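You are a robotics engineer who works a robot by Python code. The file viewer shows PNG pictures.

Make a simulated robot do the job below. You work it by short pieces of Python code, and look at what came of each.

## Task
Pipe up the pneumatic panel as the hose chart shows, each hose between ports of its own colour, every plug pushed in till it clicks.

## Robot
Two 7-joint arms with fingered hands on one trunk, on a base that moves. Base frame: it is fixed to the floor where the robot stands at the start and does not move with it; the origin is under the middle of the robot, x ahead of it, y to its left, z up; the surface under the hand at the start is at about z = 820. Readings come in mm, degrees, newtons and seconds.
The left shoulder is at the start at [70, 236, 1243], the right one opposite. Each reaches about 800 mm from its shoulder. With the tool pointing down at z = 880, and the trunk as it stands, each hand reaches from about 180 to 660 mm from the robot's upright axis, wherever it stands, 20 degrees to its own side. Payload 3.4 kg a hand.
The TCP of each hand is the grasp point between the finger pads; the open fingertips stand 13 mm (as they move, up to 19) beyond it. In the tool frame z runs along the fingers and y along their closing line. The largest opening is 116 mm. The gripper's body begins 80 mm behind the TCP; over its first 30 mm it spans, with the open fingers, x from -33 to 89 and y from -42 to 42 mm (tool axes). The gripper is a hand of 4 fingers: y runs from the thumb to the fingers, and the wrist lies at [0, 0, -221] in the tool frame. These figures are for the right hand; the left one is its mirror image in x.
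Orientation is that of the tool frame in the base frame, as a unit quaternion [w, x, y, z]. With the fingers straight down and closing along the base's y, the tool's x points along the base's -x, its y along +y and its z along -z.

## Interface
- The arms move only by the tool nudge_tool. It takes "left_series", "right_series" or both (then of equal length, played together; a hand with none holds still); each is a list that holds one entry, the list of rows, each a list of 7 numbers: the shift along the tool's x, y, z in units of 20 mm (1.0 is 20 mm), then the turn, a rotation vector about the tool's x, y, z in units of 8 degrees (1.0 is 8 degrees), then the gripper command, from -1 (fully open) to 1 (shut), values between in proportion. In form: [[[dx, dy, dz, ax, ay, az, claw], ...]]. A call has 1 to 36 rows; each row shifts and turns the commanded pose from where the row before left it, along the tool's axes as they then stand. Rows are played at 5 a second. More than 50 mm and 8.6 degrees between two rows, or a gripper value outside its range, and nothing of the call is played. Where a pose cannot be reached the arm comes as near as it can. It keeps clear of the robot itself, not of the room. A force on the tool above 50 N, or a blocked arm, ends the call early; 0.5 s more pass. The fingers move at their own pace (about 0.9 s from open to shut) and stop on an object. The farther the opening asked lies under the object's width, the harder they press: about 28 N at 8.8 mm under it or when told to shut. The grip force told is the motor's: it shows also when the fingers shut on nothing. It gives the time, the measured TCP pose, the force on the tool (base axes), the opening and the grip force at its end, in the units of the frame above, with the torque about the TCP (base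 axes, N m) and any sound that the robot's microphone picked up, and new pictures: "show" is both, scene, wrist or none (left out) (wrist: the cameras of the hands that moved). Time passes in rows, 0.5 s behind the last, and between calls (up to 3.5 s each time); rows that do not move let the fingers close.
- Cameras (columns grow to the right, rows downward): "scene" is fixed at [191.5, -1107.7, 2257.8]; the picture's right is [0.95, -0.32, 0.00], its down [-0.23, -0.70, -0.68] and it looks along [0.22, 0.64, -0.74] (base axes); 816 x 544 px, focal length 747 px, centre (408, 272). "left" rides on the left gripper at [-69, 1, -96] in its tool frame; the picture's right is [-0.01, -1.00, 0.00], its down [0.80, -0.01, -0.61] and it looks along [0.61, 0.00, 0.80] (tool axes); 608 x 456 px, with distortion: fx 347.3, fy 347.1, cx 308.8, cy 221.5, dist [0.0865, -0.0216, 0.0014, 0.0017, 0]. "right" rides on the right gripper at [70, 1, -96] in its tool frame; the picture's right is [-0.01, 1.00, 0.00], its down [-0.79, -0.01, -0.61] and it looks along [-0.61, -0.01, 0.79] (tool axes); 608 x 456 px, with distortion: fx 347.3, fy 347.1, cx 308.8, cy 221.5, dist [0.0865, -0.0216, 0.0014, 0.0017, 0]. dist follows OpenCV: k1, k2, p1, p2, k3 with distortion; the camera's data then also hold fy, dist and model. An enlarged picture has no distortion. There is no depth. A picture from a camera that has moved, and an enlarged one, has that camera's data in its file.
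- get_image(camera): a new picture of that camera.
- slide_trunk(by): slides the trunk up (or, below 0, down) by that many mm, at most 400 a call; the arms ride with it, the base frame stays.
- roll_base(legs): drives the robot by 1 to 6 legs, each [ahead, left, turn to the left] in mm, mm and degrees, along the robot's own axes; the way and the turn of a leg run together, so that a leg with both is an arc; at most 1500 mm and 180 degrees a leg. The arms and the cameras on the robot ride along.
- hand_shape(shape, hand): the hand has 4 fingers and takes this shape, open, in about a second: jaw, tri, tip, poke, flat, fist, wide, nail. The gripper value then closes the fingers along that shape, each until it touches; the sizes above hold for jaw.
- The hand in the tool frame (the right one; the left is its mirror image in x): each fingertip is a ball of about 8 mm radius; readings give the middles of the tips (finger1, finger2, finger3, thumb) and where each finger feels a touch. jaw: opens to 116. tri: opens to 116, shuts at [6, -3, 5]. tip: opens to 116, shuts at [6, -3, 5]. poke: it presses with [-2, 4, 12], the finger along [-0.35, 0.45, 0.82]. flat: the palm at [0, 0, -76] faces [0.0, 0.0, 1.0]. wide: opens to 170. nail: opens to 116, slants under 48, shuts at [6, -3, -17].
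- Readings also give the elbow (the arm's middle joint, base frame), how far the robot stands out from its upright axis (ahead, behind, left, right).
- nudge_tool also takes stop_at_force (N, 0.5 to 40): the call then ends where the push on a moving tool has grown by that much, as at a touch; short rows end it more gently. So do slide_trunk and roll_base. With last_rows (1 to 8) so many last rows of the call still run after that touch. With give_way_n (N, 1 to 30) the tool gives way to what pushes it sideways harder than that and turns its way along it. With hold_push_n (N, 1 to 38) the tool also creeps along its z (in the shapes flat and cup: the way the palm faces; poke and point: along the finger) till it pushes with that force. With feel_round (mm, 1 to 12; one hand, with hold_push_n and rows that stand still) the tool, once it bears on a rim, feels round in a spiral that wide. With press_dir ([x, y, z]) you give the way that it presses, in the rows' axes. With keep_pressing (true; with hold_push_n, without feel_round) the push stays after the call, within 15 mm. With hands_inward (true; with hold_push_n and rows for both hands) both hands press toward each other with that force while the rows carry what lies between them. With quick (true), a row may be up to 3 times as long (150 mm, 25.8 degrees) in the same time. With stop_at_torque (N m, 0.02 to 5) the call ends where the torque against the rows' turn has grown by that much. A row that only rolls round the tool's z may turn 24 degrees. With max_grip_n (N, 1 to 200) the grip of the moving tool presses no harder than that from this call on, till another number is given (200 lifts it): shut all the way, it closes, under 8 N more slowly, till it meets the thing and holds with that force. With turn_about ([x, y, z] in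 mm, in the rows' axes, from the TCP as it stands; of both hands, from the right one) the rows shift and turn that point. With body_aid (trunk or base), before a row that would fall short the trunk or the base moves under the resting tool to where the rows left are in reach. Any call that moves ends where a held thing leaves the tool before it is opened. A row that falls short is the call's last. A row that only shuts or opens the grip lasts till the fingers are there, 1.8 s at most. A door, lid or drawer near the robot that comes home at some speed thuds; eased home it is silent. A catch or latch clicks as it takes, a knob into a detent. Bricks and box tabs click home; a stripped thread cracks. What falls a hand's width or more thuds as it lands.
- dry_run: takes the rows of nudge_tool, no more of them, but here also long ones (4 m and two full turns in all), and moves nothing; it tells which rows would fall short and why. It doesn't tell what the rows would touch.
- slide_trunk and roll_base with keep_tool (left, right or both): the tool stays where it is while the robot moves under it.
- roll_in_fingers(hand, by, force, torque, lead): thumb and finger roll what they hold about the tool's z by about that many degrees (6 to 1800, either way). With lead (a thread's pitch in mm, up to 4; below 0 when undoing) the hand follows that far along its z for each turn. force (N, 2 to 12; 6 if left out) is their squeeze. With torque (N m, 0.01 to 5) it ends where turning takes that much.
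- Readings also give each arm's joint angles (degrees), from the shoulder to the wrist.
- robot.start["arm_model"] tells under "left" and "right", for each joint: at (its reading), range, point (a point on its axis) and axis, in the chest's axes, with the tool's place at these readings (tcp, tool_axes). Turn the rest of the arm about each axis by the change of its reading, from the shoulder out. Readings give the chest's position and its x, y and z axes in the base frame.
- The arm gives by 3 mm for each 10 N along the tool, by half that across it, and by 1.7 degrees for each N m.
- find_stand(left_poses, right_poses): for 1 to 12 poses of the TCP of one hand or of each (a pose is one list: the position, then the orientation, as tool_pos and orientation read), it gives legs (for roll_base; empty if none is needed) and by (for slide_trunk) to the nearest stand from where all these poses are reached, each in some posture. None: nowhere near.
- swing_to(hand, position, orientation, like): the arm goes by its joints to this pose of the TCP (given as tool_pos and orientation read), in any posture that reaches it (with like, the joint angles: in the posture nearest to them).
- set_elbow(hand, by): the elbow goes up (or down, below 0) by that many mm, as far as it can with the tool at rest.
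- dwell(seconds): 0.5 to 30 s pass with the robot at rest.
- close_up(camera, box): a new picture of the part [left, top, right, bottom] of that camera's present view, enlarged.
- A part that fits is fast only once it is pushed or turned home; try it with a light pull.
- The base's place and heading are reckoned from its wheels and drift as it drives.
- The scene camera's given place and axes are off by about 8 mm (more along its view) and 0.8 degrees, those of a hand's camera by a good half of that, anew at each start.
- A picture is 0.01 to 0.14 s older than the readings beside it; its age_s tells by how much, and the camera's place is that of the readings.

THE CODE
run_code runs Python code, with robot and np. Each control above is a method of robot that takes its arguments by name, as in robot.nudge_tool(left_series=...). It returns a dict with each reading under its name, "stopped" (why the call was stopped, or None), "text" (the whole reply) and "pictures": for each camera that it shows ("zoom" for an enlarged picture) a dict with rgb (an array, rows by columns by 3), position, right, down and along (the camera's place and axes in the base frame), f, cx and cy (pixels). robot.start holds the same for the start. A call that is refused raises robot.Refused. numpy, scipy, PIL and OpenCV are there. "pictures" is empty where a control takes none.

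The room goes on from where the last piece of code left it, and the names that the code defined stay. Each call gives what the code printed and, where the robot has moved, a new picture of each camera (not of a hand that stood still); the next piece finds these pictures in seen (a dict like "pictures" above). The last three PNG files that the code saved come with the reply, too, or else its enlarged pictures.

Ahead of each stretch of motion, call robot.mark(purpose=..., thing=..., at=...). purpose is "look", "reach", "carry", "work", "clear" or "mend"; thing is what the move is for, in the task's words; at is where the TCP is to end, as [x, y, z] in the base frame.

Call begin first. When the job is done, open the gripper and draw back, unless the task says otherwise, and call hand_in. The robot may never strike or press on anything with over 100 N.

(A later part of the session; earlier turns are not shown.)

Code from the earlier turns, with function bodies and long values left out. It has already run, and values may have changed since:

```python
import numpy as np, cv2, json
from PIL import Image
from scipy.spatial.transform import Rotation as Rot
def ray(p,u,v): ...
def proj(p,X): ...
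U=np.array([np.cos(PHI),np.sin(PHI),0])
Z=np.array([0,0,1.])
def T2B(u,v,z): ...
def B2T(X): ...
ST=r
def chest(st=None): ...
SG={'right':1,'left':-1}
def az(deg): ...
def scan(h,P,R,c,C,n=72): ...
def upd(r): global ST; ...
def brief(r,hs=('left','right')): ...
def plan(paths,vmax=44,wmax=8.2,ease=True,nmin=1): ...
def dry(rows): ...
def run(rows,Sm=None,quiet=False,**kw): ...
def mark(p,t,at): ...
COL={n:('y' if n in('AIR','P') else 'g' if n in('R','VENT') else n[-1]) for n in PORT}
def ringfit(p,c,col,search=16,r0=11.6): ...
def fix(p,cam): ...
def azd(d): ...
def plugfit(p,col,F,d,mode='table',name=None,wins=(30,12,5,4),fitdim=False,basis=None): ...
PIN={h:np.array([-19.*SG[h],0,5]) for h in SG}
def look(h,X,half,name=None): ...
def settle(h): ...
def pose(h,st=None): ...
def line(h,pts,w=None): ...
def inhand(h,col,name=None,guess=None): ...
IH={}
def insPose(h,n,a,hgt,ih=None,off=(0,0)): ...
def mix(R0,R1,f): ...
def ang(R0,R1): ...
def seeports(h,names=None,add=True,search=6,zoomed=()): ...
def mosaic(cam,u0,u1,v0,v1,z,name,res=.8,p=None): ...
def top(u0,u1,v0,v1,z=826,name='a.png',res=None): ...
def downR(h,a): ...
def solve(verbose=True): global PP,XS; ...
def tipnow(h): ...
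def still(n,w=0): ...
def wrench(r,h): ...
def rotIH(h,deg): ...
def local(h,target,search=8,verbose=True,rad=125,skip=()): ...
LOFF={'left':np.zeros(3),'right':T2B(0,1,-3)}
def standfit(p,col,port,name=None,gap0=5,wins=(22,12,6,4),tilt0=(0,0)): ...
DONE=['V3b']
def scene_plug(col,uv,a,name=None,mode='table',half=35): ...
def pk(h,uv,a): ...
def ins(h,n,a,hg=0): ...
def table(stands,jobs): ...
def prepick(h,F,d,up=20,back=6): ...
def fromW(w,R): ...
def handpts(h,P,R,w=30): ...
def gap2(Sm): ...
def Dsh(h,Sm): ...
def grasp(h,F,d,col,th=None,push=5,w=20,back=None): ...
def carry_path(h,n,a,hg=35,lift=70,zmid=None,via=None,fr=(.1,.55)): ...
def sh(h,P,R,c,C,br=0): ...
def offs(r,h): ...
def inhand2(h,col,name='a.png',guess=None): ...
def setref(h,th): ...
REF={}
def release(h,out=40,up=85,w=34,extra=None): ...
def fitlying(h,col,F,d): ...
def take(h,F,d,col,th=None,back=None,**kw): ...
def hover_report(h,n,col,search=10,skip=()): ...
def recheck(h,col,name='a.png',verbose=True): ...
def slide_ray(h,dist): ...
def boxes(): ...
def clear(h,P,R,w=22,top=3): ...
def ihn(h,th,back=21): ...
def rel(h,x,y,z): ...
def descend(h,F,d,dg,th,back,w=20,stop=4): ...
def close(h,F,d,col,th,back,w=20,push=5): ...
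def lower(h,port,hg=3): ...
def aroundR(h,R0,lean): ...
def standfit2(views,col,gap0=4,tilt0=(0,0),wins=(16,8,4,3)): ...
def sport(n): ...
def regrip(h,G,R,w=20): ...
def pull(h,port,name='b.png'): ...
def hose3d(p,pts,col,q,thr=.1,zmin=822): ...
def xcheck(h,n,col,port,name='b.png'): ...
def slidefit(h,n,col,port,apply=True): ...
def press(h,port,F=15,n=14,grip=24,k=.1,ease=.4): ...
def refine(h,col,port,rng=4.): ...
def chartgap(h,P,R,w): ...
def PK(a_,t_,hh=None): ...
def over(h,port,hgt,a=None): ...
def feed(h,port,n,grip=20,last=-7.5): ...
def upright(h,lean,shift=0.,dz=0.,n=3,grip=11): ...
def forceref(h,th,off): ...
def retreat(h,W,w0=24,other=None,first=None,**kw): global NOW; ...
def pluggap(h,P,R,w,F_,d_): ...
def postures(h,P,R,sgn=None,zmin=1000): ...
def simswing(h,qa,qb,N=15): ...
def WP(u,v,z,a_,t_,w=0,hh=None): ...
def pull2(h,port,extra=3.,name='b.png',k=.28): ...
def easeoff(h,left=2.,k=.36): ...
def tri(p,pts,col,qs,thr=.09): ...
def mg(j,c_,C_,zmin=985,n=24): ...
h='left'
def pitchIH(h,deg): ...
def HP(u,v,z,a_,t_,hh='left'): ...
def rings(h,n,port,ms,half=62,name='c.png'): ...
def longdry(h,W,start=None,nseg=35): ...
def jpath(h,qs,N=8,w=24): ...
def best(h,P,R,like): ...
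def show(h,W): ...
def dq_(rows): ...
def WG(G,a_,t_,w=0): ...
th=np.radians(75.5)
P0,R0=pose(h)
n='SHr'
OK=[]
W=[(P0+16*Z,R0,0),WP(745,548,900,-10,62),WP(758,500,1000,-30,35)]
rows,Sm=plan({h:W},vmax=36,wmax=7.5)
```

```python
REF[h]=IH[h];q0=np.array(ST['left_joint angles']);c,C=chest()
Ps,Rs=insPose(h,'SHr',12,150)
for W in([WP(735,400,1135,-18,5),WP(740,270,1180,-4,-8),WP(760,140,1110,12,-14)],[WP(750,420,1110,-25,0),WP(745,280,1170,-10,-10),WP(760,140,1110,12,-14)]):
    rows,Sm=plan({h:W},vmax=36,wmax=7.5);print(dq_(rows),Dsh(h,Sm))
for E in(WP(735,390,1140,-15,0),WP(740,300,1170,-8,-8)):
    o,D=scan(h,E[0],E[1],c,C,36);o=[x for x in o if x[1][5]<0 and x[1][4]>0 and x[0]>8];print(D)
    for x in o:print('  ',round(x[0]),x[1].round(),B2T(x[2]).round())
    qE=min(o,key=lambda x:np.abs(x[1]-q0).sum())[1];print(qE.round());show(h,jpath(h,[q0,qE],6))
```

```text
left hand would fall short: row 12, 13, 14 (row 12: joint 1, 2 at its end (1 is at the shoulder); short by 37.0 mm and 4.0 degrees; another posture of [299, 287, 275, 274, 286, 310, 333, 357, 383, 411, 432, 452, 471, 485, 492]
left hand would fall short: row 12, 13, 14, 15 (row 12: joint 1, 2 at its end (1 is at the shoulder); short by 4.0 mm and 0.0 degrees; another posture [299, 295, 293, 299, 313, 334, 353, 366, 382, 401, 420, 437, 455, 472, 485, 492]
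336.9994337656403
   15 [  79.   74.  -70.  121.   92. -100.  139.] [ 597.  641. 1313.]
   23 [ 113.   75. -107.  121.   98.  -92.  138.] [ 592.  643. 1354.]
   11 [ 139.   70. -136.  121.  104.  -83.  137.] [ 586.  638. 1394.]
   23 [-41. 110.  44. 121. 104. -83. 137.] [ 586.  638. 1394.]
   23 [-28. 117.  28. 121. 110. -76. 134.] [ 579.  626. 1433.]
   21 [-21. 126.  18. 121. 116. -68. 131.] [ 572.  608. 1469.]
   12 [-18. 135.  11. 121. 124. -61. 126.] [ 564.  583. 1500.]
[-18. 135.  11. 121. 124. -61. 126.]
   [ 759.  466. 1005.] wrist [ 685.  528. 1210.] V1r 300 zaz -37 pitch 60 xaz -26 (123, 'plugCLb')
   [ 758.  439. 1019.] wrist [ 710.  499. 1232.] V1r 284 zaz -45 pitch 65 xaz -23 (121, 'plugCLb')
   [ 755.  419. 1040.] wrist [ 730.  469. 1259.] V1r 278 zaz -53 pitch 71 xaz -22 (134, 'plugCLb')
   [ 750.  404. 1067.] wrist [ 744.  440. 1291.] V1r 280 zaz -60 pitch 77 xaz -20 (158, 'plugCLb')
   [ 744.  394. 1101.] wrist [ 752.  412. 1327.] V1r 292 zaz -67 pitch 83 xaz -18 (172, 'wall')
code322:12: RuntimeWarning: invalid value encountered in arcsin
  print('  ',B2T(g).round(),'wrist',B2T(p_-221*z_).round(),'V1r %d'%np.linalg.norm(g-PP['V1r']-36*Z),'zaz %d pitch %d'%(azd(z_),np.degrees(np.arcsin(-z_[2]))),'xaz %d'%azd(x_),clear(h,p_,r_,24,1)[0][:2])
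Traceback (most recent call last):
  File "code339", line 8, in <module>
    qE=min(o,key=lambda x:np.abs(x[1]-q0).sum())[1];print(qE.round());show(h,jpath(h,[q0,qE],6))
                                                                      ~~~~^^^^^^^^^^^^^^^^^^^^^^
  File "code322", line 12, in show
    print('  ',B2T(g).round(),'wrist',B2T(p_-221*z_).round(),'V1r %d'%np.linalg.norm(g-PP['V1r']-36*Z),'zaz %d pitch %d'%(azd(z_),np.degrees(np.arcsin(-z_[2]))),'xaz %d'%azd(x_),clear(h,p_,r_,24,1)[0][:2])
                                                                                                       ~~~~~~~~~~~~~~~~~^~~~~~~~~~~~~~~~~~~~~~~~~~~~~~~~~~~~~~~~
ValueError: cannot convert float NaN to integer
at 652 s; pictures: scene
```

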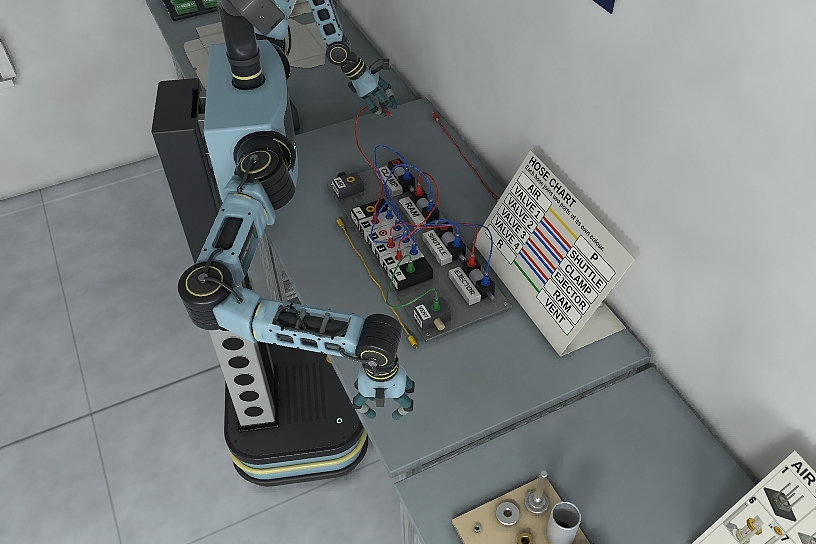

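```python
def show(h,W):
    for p_,r_,_ in W:
        g=p_+r_@PIN[h];z_=r_[:,2];x_=r_[:,0]*SG[h]
        print('  ',B2T(g).round(),'wrist',B2T(p_-221*z_).round(),'V1r %d'%np.linalg.norm(g-PP['V1r']-36*Z),'zaz %.0f pitch %.0f'%(azd(z_),np.degrees(np.arcsin(np.clip(-z_[2],-1,1)))),'xaz %.0f'%azd(x_),clear(h,p_,r_,24,1)[0][:2])
P0,R0=pose(h)
o,D=scan(h,P0,R0,c,C,36)
for x in o:
    if x[1][4]>0 and x[2][2]>1150:print('  ',round(x[0]),x[1].round(),B2T(x[2]).round())
for E,like in((WP(735,390,1140,-15,1),[79,74,-70,121,92,-100,139]),(WP(720,420,1130,-25,8),[60,85,-50,125,95,-95,125]),(WP(740,300,1170,-8,-8),[90,60,-75,110,100,-100,155])):
    qE=best(h,E[0],E[1],np.array(like));print(qE.round());show(h,jpath(h,[q0,qE],8))
```

```text
12 [-54.  50.  41. 130.  62. -54.  87.] [ 379.  677. 1211.]
   8 [ 126.  130. -139.  130.   62.  -54.   87.] [ 379.  677. 1211.]
   1 [-65.  57.  46. 130.  64. -46.  93.] [ 391.  692. 1249.]
   13 [ 115.  123. -134.  130.   64.  -46.   93.] [ 391.  692. 1249.]
   14 [ 100.  117. -125.  130.   65.  -39.   98.] [ 408.  702. 1288.]
   14 [  80.  113. -110.  130.   64.  -31.  105.] [ 427.  704. 1326.]
   14 [ 55. 111. -90. 130.  62. -23. 113.] [ 449.  700. 1363.]
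   14 [ 30. 113. -71. 130.  54. -16. 127.] [ 474.  689. 1397.]
   14 [ 10. 117. -56. 130.  31. -10. 156.] [ 499.  671. 1427.]
   3 [ -4. 123. -46. 130. 161.   9.  31.] [ 526.  648. 1452.]
   5 [165.  50. 139. 130. 130.  14.  68.] [ 552.  620. 1472.]
   14 [-15. 130. -41. 130. 130.  14.  68.] [ 552.  620. 1472.]
   5 [156.  43. 142. 130. 119.  21.  84.] [ 577.  588. 1485.]
   10 [-24. 137. -38. 130. 119.  21.  84.] [ 577.  588. 1485.]
   4 [149.  36. 143. 130. 116.  29.  94.] [ 600.  552. 1492.]
   3 [-31. 144. -37. 130. 116.  29.  94.] [ 600.  552. 1492.]
   4 [142.  28. 143. 130. 115.  37. 101.] [ 621.  514. 1493.]
   5 [136.  21. 142. 130. 116.  44. 106.] [ 638.  476. 1486.]
   6 [130.  13. 141. 130. 117.  52. 112.] [ 652.  437. 1473.]
   9 [124.   6. 138. 130. 120.  60. 117.] [ 662.  400. 1454.]
   12 [117.  -1. 135. 130. 123.  67. 122.] [ 667.  365. 1429.]
   14 [110.  -7. 131. 130. 126.  74. 127.] [ 668.  334. 1400.]
   10 [103. -13. 126. 130. 130.  81. 132.] [ 665.  307. 1366.]
   5 [ 95. -18. 121. 130. 134.  87. 138.] [ 656.  285. 1330.]
   0 [ 86. -23. 114. 130. 139.  93. 144.] [ 644.  270. 1291.]
   14 [-46.  43.  38. 130.  60. -62.  82.] [ 371.  655. 1174.]
   5 [ 134.  137. -142.  130.   60.  -62.   82.] [ 371.  655. 1174.]
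[ 78.  75. -69. 121.  92. -99. 139.]
   [ 749.  489. 1004.] wrist [ 666.  558. 1203.] V1r 313 zaz -37 pitch 57 xaz -19 (132, 'CL')
   [ 739.  472. 1008.] wrist [ 678.  553. 1211.] V1r 295 zaz -48 pitch 59 xaz -12 (133, 'CL')
   [ 729.  448. 1015.] wrist [ 692.  541. 1219.] V1r 274 zaz -60 pitch 61 xaz -9 (128, 'plugCLb')
   [ 721.  423. 1027.] wrist [ 709.  520. 1231.] V1r 257 zaz -73 pitch 63 xaz -9 (131, 'plugCLb')
   [ 717.  403. 1043.] wrist [ 727.  493. 1251.] V1r 249 zaz -85 pitch 66 xaz -11 (135, 'plugCLb')
   [ 717.  390. 1066.] wrist [ 742.  460. 1281.] V1r 254 zaz -95 pitch 71 xaz -14 (152, 'plugCLb')
   [ 724.  386. 1097.] wrist [ 751.  424. 1319.] V1r 276 zaz -101 pitch 79 xaz -15 (181, 'wall')
   [ 735.  390. 1140.] wrist [ 750.  386. 1366.] V1r 313 zaz -15 pitch 89 xaz -15 (176, 'wall')
[ 70.  89. -63. 132.  90. -89. 126.]
   [ 746.  485. 1006.] wrist [ 663.  553. 1206.] V1r 309 zaz -37 pitch 57 xaz -22 (134, 'CL')
   [ 733.  468. 1015.] wrist [ 671.  546. 1218.] V1r 292 zaz -47 pitch 60 xaz -18 (136, 'plugCLb')
   [ 722.  449. 1025.] wrist [ 680.  534. 1231.] V1r 276 zaz -57 pitch 61 xaz -17 (138, 'plugCLb')
   [ 712.  432. 1037.] wrist [ 689.  518. 1246.] V1r 265 zaz -66 pitch 64 xaz -18 (146, 'plugCLb')
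   [ 707.  420. 1053.] wrist [ 699.  498. 1265.] V1r 261 zaz -74 pitch 67 xaz -20 (154, 'plugCLb')
   [ 706.  413. 1072.] wrist [ 707.  476. 1290.] V1r 268 zaz -77 pitch 72 xaz -22 (169, 'plugCLb')
   [ 711.  414. 1097.] wrist [ 711.  451. 1321.] V1r 286 zaz -69 pitch 78 xaz -24 (193, 'plugCLb')
   [ 720.  420. 1130.] wrist [ 709.  425. 1356.] V1r 317 zaz -25 pitch 82 xaz -25 (210, 'wall')
[  86.   53.  -73.  105.   99. -107.  154.]
   [756. 492. 999.] wrist [ 671.  563. 1197.] V1r 318 zaz -37 pitch 56 xaz -13 (129, 'CL')
   [751. 468. 998.] wrist [ 690.  559. 1197.] V1r 296 zaz -49 pitch 58 xaz -3 (121, 'CL')
   [ 746.  430. 1003.] wrist [ 713.  541. 1198.] V1r 265 zaz -65 pitch 57 xaz 2 (109, 'plugCLb')
   [ 740.  387. 1016.] wrist [ 742.  510. 1207.] V1r 236 zaz -82 pitch 57 xaz 1 (99, 'plugCLb')
   [ 735.  347. 1039.] wrist [ 770.  465. 1230.] V1r 222 zaz -98 pitch 58 xaz -3 (114, 'plugCLb')
   [ 732.  318. 1072.] wrist [ 792.  411. 1270.] V1r 229 zaz -114 pitch 63 xaz -7 (145, 'plugCLb')
   [ 734.  303. 1114.] wrist [ 801.  353. 1325.] V1r 258 zaz -133 pitch 72 xaz -9 (151, 'wall')
   [ 740.  300. 1170.] wrist [ 790.  293. 1391.] V1r 307 zaz 172 pitch 82 xaz -8 (152, 'wall')
at 652 s; pictures: none, as the robot has not moved
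```

```python
def quat(R):
    x,y,z,w=Rot.from_matrix(R).as_quat();return [float(w),float(x),float(y),float(z)]
E=WP(730,400,1140,-16,2);qE=best(h,E[0],E[1],np.array([79,76,-69,122,92,-98,138]));print(qE.round())
r=upd(robot.swing_to(hand=h,position=[float(x) for x in E[0]],orientation=quat(E[1]),like=[float(x) for x in qE]));brief(r,[h]);offs(r,h)
recheck(h,'r','a.png');qS=look('scene',T2B(680,290,1020),170,'b.png')
W=[WP(738,270,1180,-4,-8),WP(760,140,1110,12,-14)]
rows,Sm=plan({h:W},vmax=30,wmax=7.5);print(dq_(rows),Dsh(h,Sm))
```

```text
[ 74.  78. -64. 124.  91. -99. 138.]
t 654.8 stopped: None
  left T [ 749.1  395.  1144.9] F [0.6, -0.3, -0.2] M [-0.05, -0.02, -0.01] w 2.3 g 12.1 q [67.1, 77.4, -57.5, 124.6, 90.2, -99.6, 137.9]
  * left_touch : [None, [17.6, 6.9, 5.4], [18.2, -6.3, 3.7], None]
  touch offset 1.1 -> axis offset 2.6 (toward camera +), z 4.6, sep 11.6
  recheck: pitch -1.5 lateral -0.0 yaw -4.3 axial 0.1 61 32
every row is in reach [323, 330, 345, 363, 384, 406, 424, 441, 458, 474, 486, 492]
at 655 s; pictures: scene, left, a.png, b.png
```

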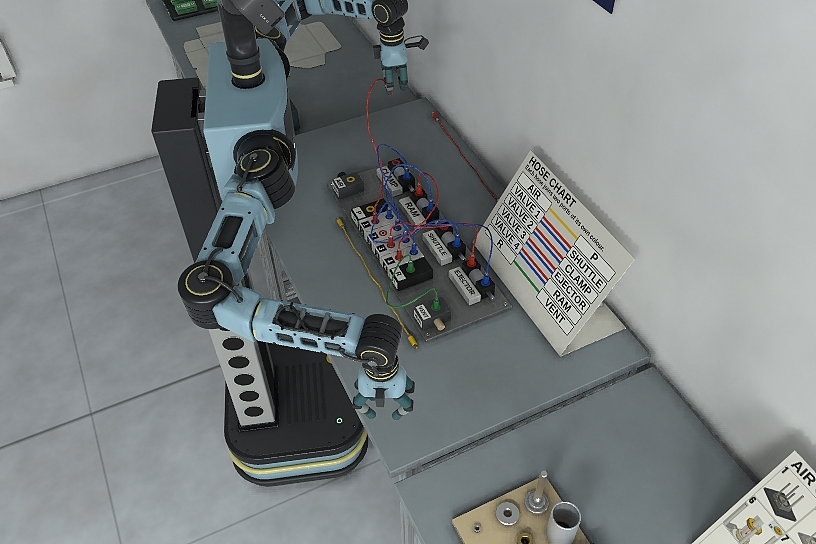

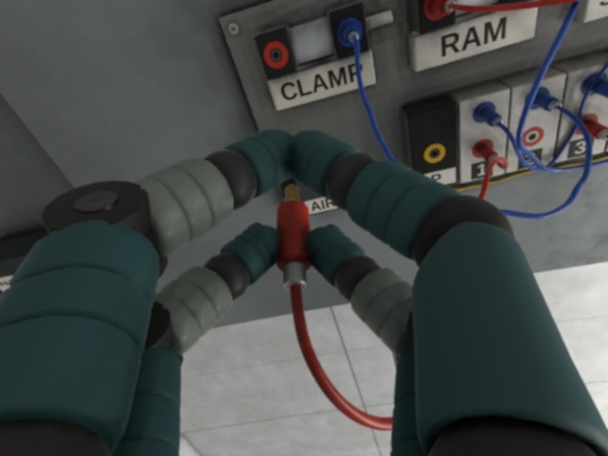

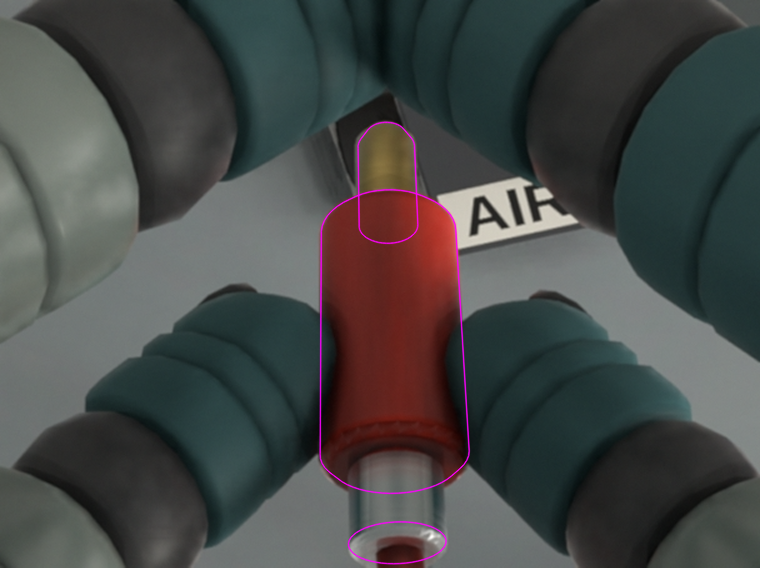

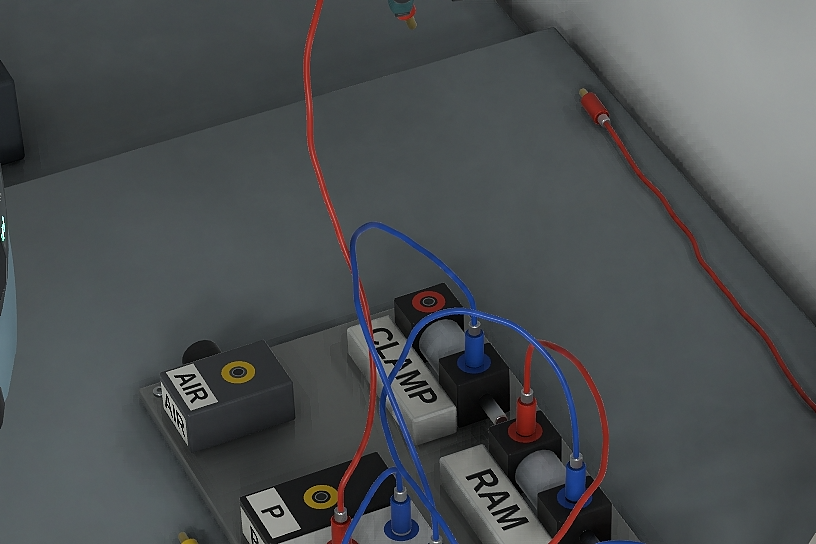

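```python
REF[h]=IH[h]
r=run(rows,Sm);offs(r,h);recheck(h,'r','a.png');print(B2T(np.array(ST['left_elbow'])));qS=look('scene',T2B(720,170,980),150,'b.png')
pL4=fix(robot.get_image(camera='left')['pictures']['left'],'left')
```

```text
t 657.7 stopped: None
  left T [ 778.7  143.3 1111.9] F [0.7, 0.0, -0.6] M [0.03, 0.03, 0.0] w 2.3 g 12.2 q [88.6, 24.3, -87.4, 76.1, 102.0, -93.4, 172.7]
  * left_touch : [None, [19.1, 7.2, 4.8], [18.9, -6.5, 4.3], None]
  * left joints allow a turn about the tool's z of : [340.0, 0.0]
  err left [-1.7  0.6  1.6] 0.2
  touch offset -0.0 -> axis offset -0.0 (toward camera +), z 4.5, sep 11.6
  recheck: pitch -0.1 lateral -0.1 yaw -0.9 axial 0.1 61 32
[ 699.1  428.4 1320.2]
at 658 s; pictures: scene, left, a.png, b.png
```

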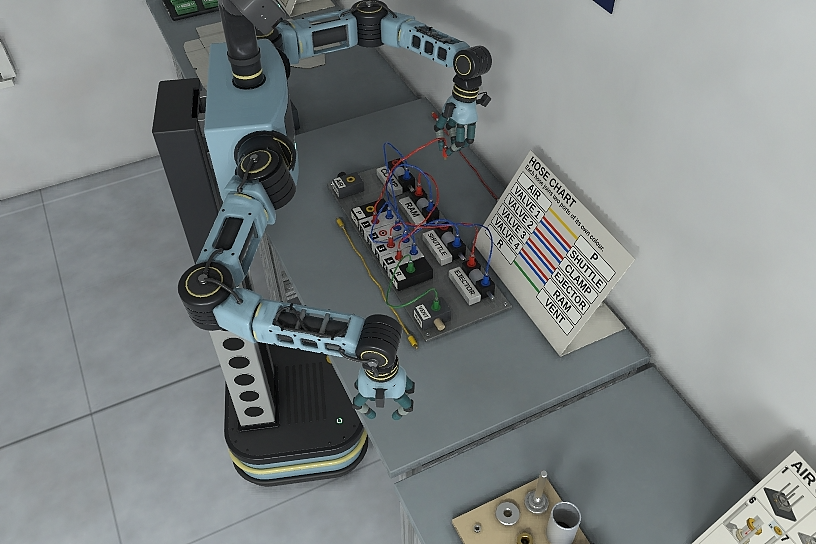

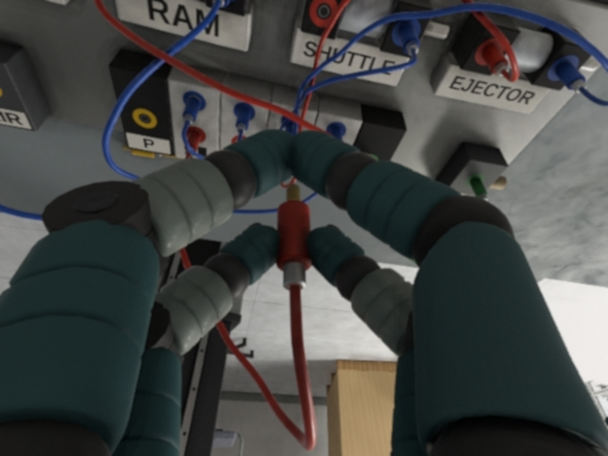

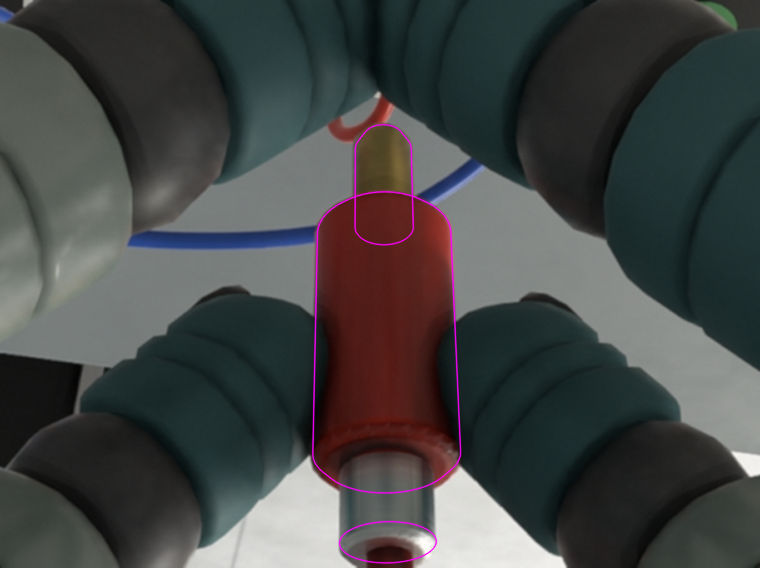

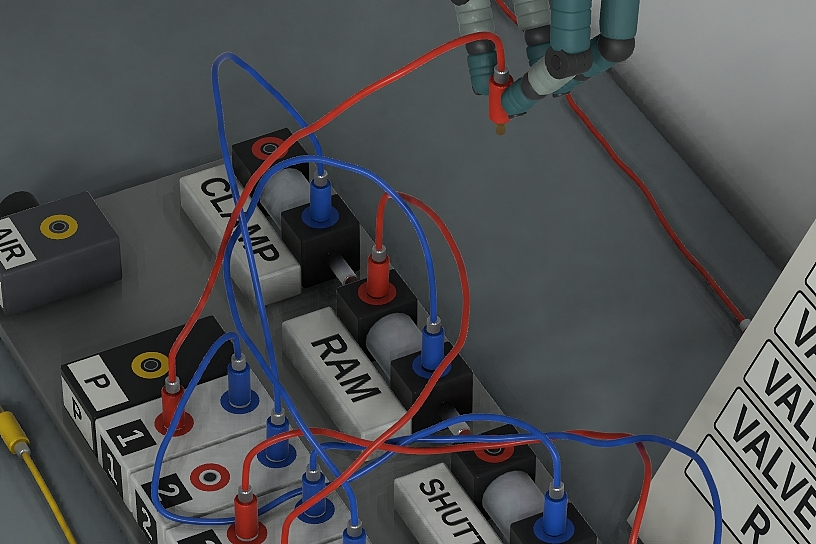

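```python
REF[h]=IH[h]
print('V4r');tri(qS,[(330,495),(380,440),(430,382),(460,345),(467,290),(455,240),(420,200)],'r',[pL4])
print('V3r');tri(qS,[(350,443),(420,455),(480,448),(530,440),(590,433),(630,440),(648,470)],'r',[pL4])
print('V3b');tri(qS,[(350,447),(420,440),(480,436),(540,437),(600,443),(660,440),(700,460)],'b',[pL4])
print('V1b');tri(qS,[(380,463),(430,430),(470,415),(520,423),(550,450)],'b',[pL4])
port=local(h,n,search=12,skip=tuple(DONE),rad=170);print(port if port is None else B2T(port))
```

```text
V4r
  (330, 495) []
  (380, 440) [[675, 118, 918]]
  (430, 382) [[711, 128, 939]]
  (460, 345) [[729, 128, 959]]
  (467, 290) [[737, 135, 991], [732, 127, 999]]
  (455, 240) [[744, 163, 1002]]
  (420, 200) [[751, 218, 987], [706, 134, 1067]]
V3r
  (350, 443) []
  (420, 455) []
  (480, 448) []
  (530, 440) []
  (590, 433) []
  (630, 440) [[777, 23, 956]]
  (648, 470) [[786, 16, 935]]
V3b
  (350, 447) [[664, 133, 905]]
  (420, 440) [[703, 122, 903], [688, 95, 932]]
  (480, 436) [[734, 109, 904], [727, 97, 917]]
  (540, 437) [[761, 89, 908], [748, 68, 932]]
  (600, 443) [[781, 59, 921]]
  (660, 440) [[800, 27, 942]]
  (700, 460) [[801, -10, 959], [780, -40, 994]]
V1b
  (380, 463) []
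  (430, 430) [[708, 120, 910], [694, 94, 938]]
  (470, 415) [[731, 117, 914], [726, 108, 924]]
  (520, 423) [[754, 100, 913], [743, 82, 933]]
  (550, 450) [[764, 83, 902], [750, 60, 928]]
  no ring seen
None
at 658 s; pictures: none, as the robot has not moved
```

```python
LOFF[h]=T2B(2,-2,-3)-T2B(0,0,0)
Pi,Ri=insPose(h,n,8,40);Pi=Pi+LOFF[h]
print(chartgap(h,Pi-52*Z,Ri,22),clear(h,Pi-52*Z-LOFF[h],Ri,22,3),Dsh(h,{h:([Pi-55*Z],[Ri])}))
W=[(Pi+16*U+95*Z,Ri,0),(Pi+9*U+35*Z,Ri,0),(Pi,Ri,0)]
rows,Sm=plan({h:W},vmax=28)
if dry(rows):
    r=run(rows,Sm);offs(r,h);print(B2T(np.array(ST['left_elbow'])))
    port=hover_report(h,n,'r',search=12);qS=look('scene',T2B(750,130,930),90,'b.png')
```

```text
(np.float64(53.9), 27, np.float64(16.9), 33) [(9, 'SH', 18), (15, 'plugRAMb', 6), (16, 'SHbarrel', 9)] [559]
8 rows; every row is in reach
t 660.6 stopped: None
  left T [780.2 128.1 935.3] F [0.0, -0.7, 0.1] M [0.03, 0.01, 0.0] w 2.3 g 12.1 q [72.1, 14.4, -93.6, 55.7, 97.4, -78.4, 156.2]
  * left_touch : [None, [19.6, 7.5, 5.2], [19.5, -6.3, 3.6], None]
  * left joints allow a turn about the tool's z of : [320.0, -20.0]
  err left [ 1.7 -1.8 -2.6] 0.4
  touch offset -0.6 -> axis offset -1.4 (toward camera +), z 4.4, sep 11.6
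[ 681.3  390.9 1236.8]
  recheck: pitch 1.0 lateral -0.1 yaw -0.3 axial 0.1 58 31
  no ring seen
at 661 s; pictures: scene, left, a.png, b.png
```

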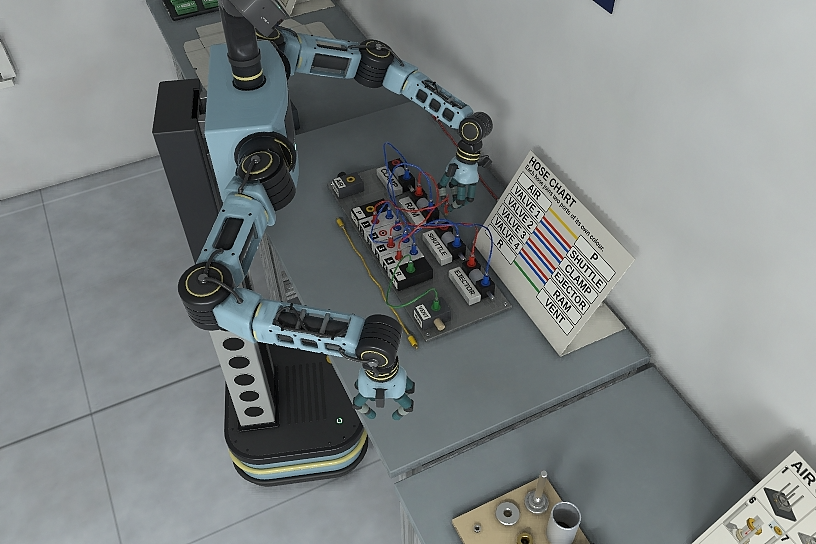

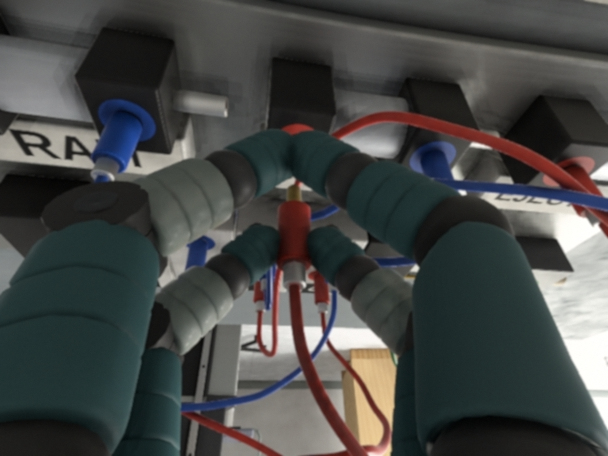

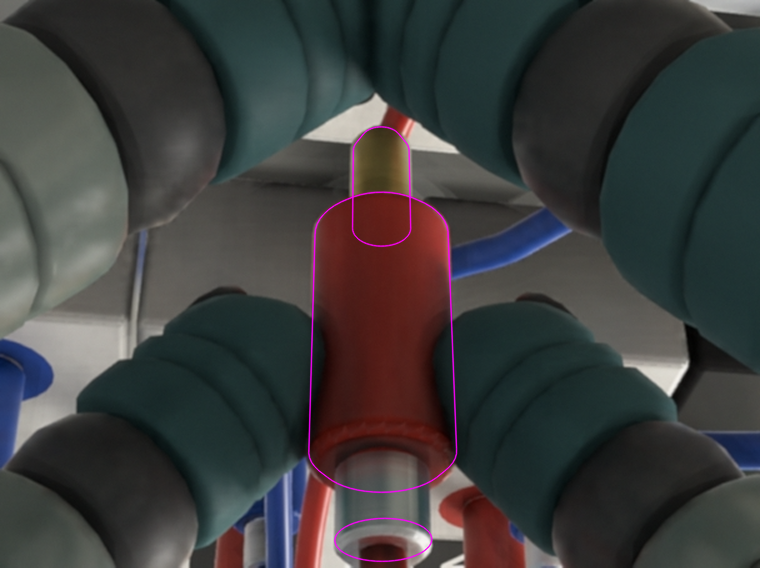

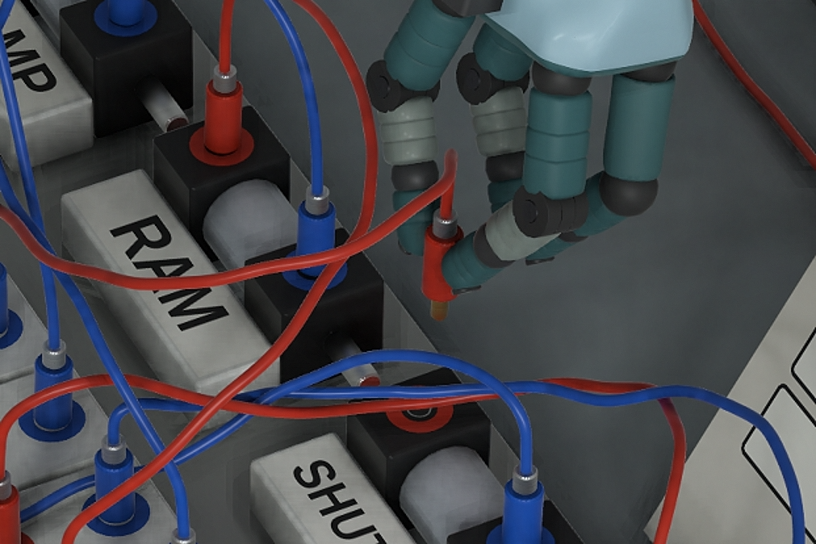

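```python
import inspect
h='left';n='SHr';col='r'
print(LOFF, B2T(PP[n]), B2T(tipnow(h)[0]))
port0=PP[n]+LOFF['left']
rings(h,n,port0,('SHr','RAMb','SHb','V4r','V4b','V3b'),half=100)
im=robot.get_image(camera='left')['pictures']['left']['rgb'];Image.fromarray(im).resize((1216,912)).save('a.png')
```

```text
{'left': array([ 2.2, -1.7, -3. ]), 'right': array([ 4.2,  0.9, -3. ])} [754.9 129.7 869.2] [758.1 125.4 903.6]
at 661 s; pictures: c.png, a.png
```

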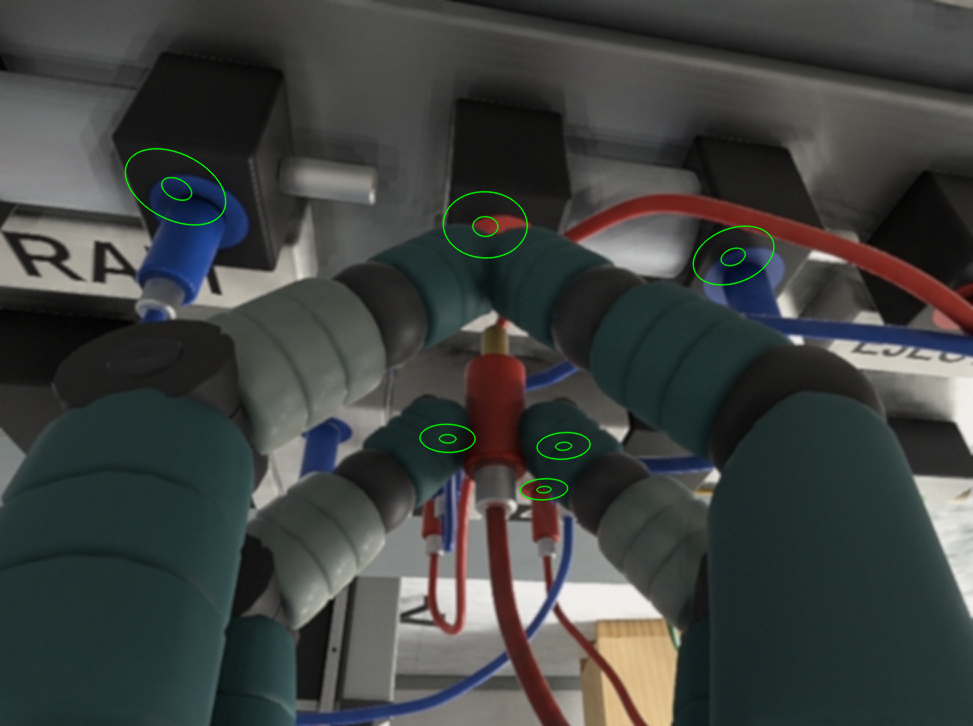

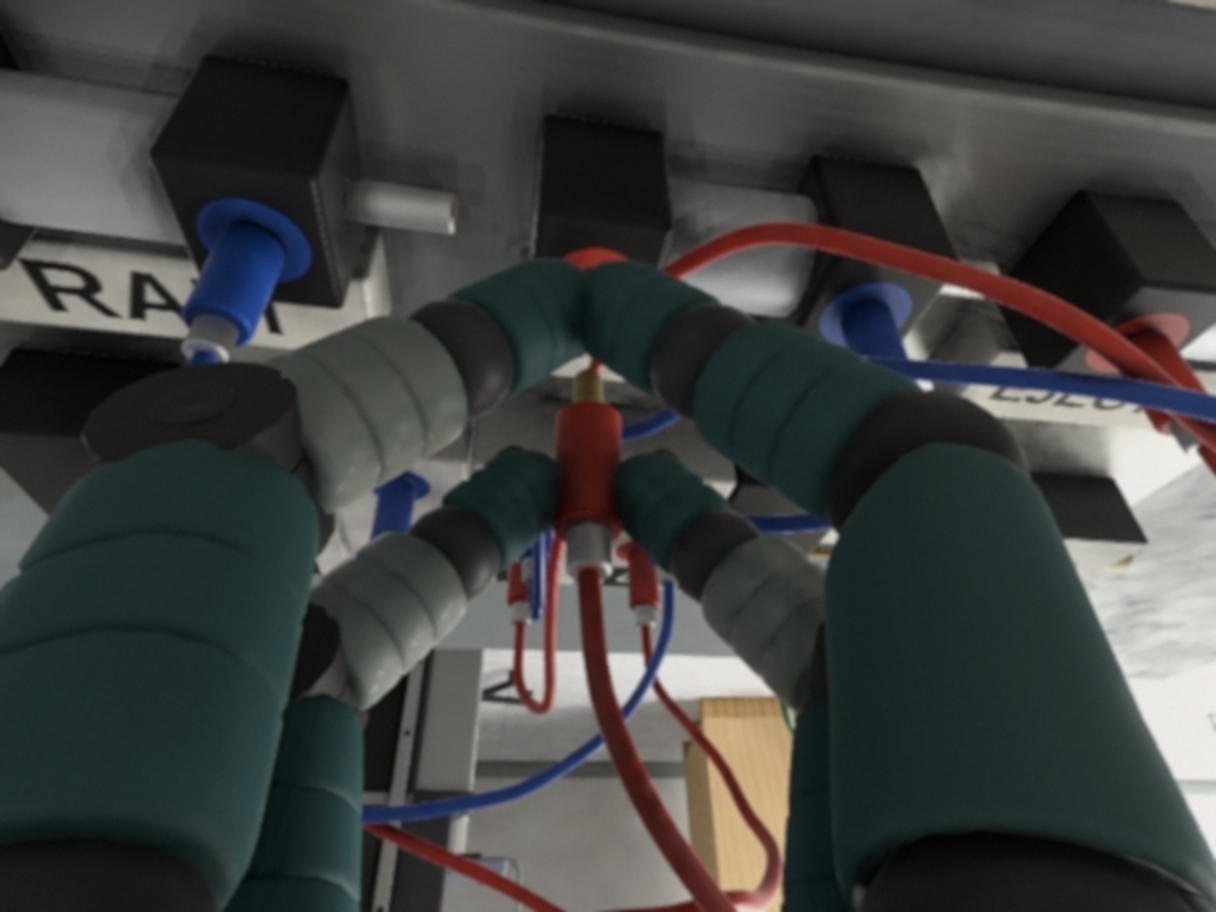

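```python
LOFF['left']=T2B(-4,-6,-3)-T2B(0,0,0)
for m in('RAMb','SHb','EJr'):
    c=PP[m]+LOFF['left'];q=look(h,c,26);f=ringfit(q,c,COL[m],8,r0=11.4)
    if f:print(m,B2T(f[0]-PP[m]),f[1],f[2])
    else:print(m,None)
port0=PP[n]+LOFF['left']
rings(h,n,port0,('SHr','RAMb','SHb','V4r','V4b','V3b','EJr'),half=100)
p_=refine(h,col,port0);print(B2T(p_-PP[n]))
```

```text
RAMb [-5.5 -5.9 -3. ] 11.85009079679357 54
SHb [-5.9 -9.2 -3. ] 11.956075762452686 58
EJr [ -6.2 -12.6  -3. ] 12.006842482748741 50
  ring shift u -1.4 v -1.5, area 34 mm2, spread u 0.4 v 0.9
[-5.4 -7.5 -3. ]
at 661 s; pictures: c.png
```

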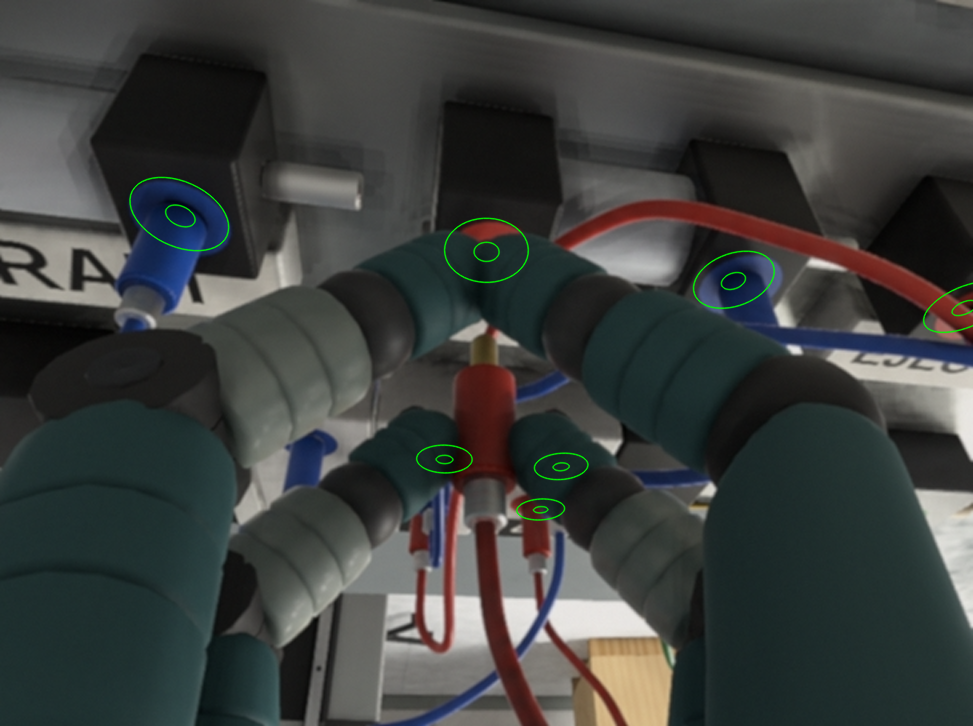

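```python
port=local(h,n,search=8,skip=('SHr',))
print(B2T(port),'port - tip',B2T(port-tipnow(h)[0]),'dir',B2T(tipnow(h)[1])*100)
p_=refine(h,col,port);print(B2T(p_-port))
rings(h,n,port,('SHr','RAMb','SHb','EJr'),half=100)
slidefit(h,n,col,port,apply=False)
```

```text
local shift [-2.4 -7.   0.7] rot [-0.1 -0.   0. ] [('RAMb', 55, 0.5, 11.55), ('SHb', 58, 0.4, 11.63), ('EJr', 50, 0.3, 11.64)]
[752.5 122.7 869.9] port - tip [ -5.6  -2.7 -33.6] dir [  -1.5   -0.6 -100. ]
  ring shift u 0.0 v -0.1, area 32 mm2, spread u 0.4 v 0.9
[ 0.  -0.1  0. ]
  slide -3.1 (range -3.5..-2.8)
at 661 s; pictures: c.png, b.png, a.png
```

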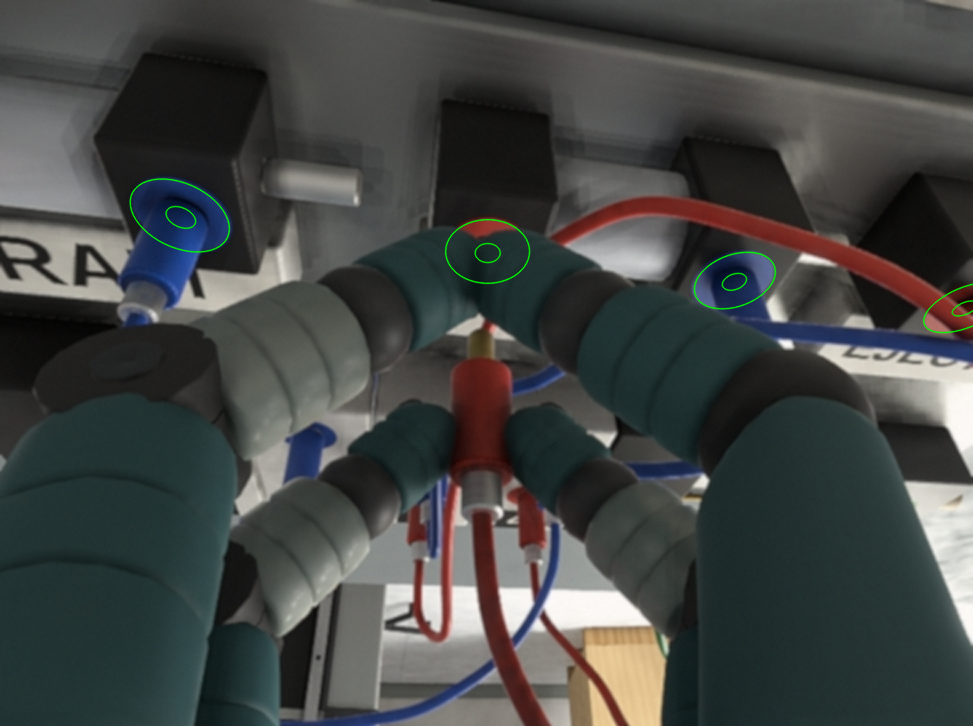

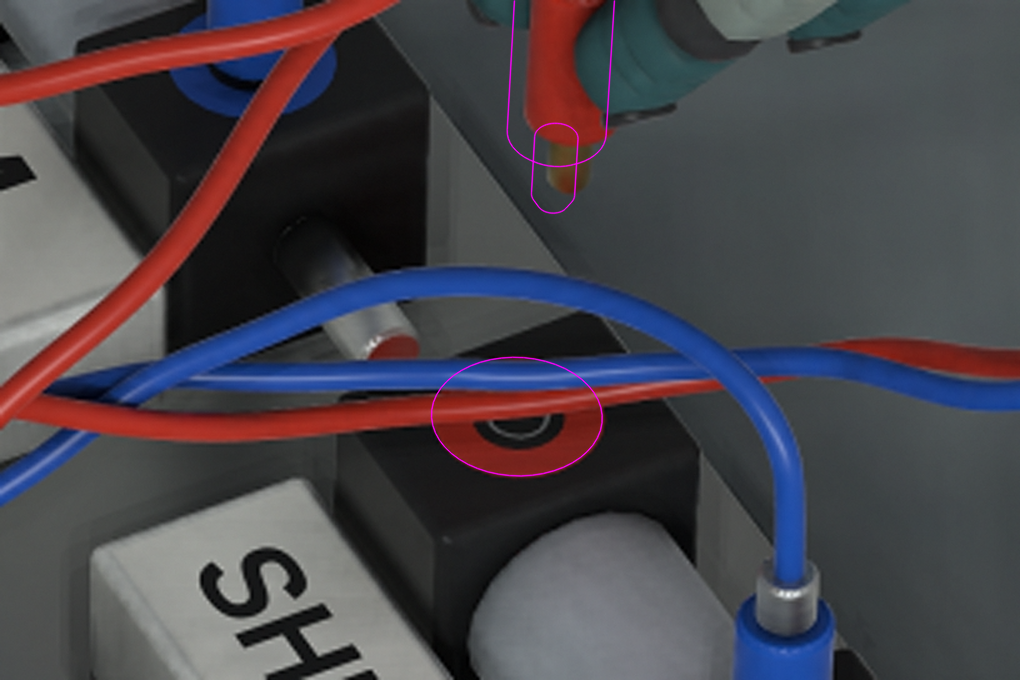

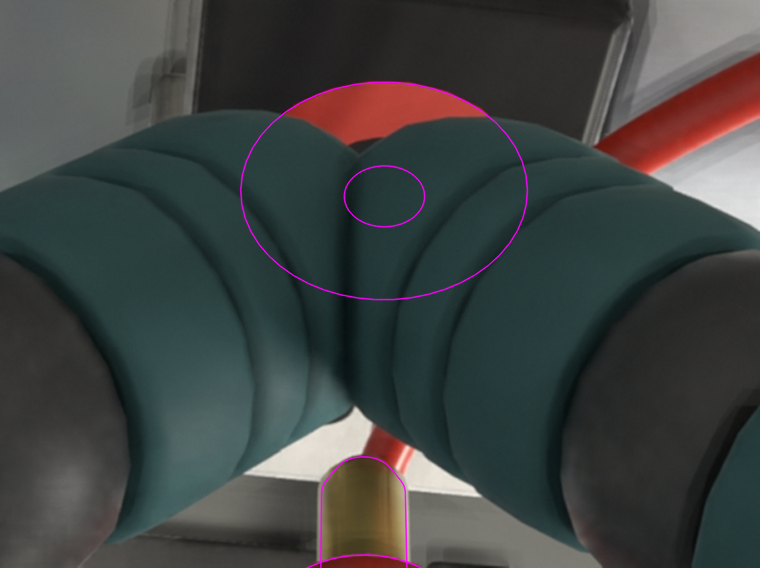

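```python
slide_ray(h,-3)
q=look(h,port+10*Z,22);qs=look('scene',PP[n]+10*Z,40);off=sport(n)-port
im=cv2.resize(qs['rgb'],None,fx=1.25,fy=1.25,interpolation=cv2.INTER_CUBIC)
for k,(x,y) in enumerate([(385/1.25,450/1.25),(610/1.25,160/1.25),(740/1.25,78/1.25)]):
    o,d=ray(q,x,y)
    for s_ in range(-10,41,5):
        X=o+d*(port[2]+s_-o[2])/d[2];u_,v_=proj(qs,X+off)
        cv2.circle(im,(int(u_*1.25),int(v_*1.25)),3,[(255,255,0),(0,255,0),(255,255,255)][k],-1)
        if s_%10==0:cv2.putText(im,str(s_),(int(u_*1.25)+4,int(v_*1.25)),0,.4,[(255,255,0),(0,255,0),(255,255,255)][k],1);print(k,s_,B2T(X)-B2T(port))
Image.fromarray(im).save('b.png')
```

```text
0 -10 [-41.4  -6.3 -10. ]
0 0 [-30.1  -4.5   0. ]
0 10 [-18.9  -2.7  10. ]
0 20 [-7.6 -0.9 20. ]
0 30 [ 3.6  0.9 30. ]
0 40 [14.9  2.7 40. ]
1 -10 [ -2.3 -19.8 -10. ]
1 0 [  6.2 -17.    0. ]
1 10 [ 14.7 -14.3  10. ]
1 20 [ 23.3 -11.6  20. ]
1 30 [31.8 -8.8 30. ]
1 40 [40.3 -6.1 40. ]
2 -10 [  7.7 -28.3 -10. ]
2 0 [ 15.5 -25.    0. ]
2 10 [ 23.3 -21.7  10. ]
2 20 [ 31.1 -18.3  20. ]
2 30 [ 38.9 -15.   30. ]
2 40 [ 46.7 -11.6  40. ]
at 661 s; pictures: b.png
```

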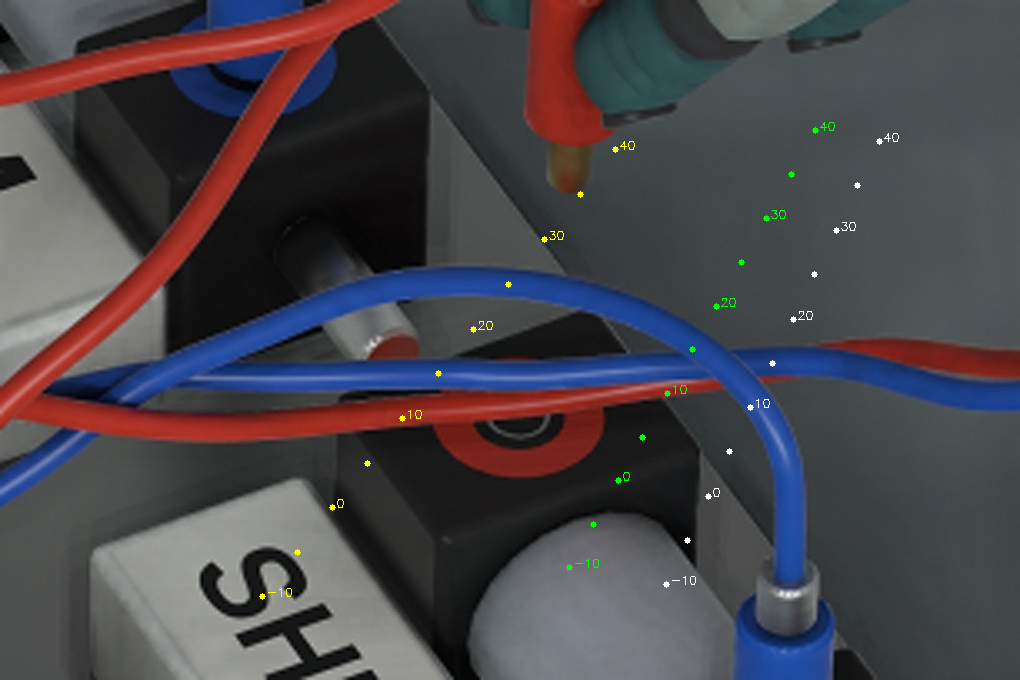

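```python
mark('carry','red hose plug to port SHUTTLE red',over(h,port,6)[0])
r=lower(h,port,6)
p2=local(h,n,search=6,skip=())
p_=refine(h,col,port);print(B2T(p_-port),B2T(p2-port) if p2 is not None else None)
rings(h,n,port,('SHr','RAMb','SHb'),half=80)
slidefit(h,n,col,port,apply=False)
```

```text
err left [-1.2  0.8  0.9] 0.4
  port - tip [ 1.4 -0.8 -7. ] [-0.6, 0.4, 0.1]
  local shift [-2.3 -7.4  0.3] rot [0. 0. 0.] [('RAMb', 58, 0.0, 11.5)]
  ring shift u -0.2 v 0.0, area 27 mm2, spread u 0.5 v 1.4
[-0.2  0.   0. ] [ 0.  -0.5 -0.4]
  slide -1.1 (range -1.8..-0.5)
at 662 s; pictures: scene, left, c.png, b.png, a.png
```

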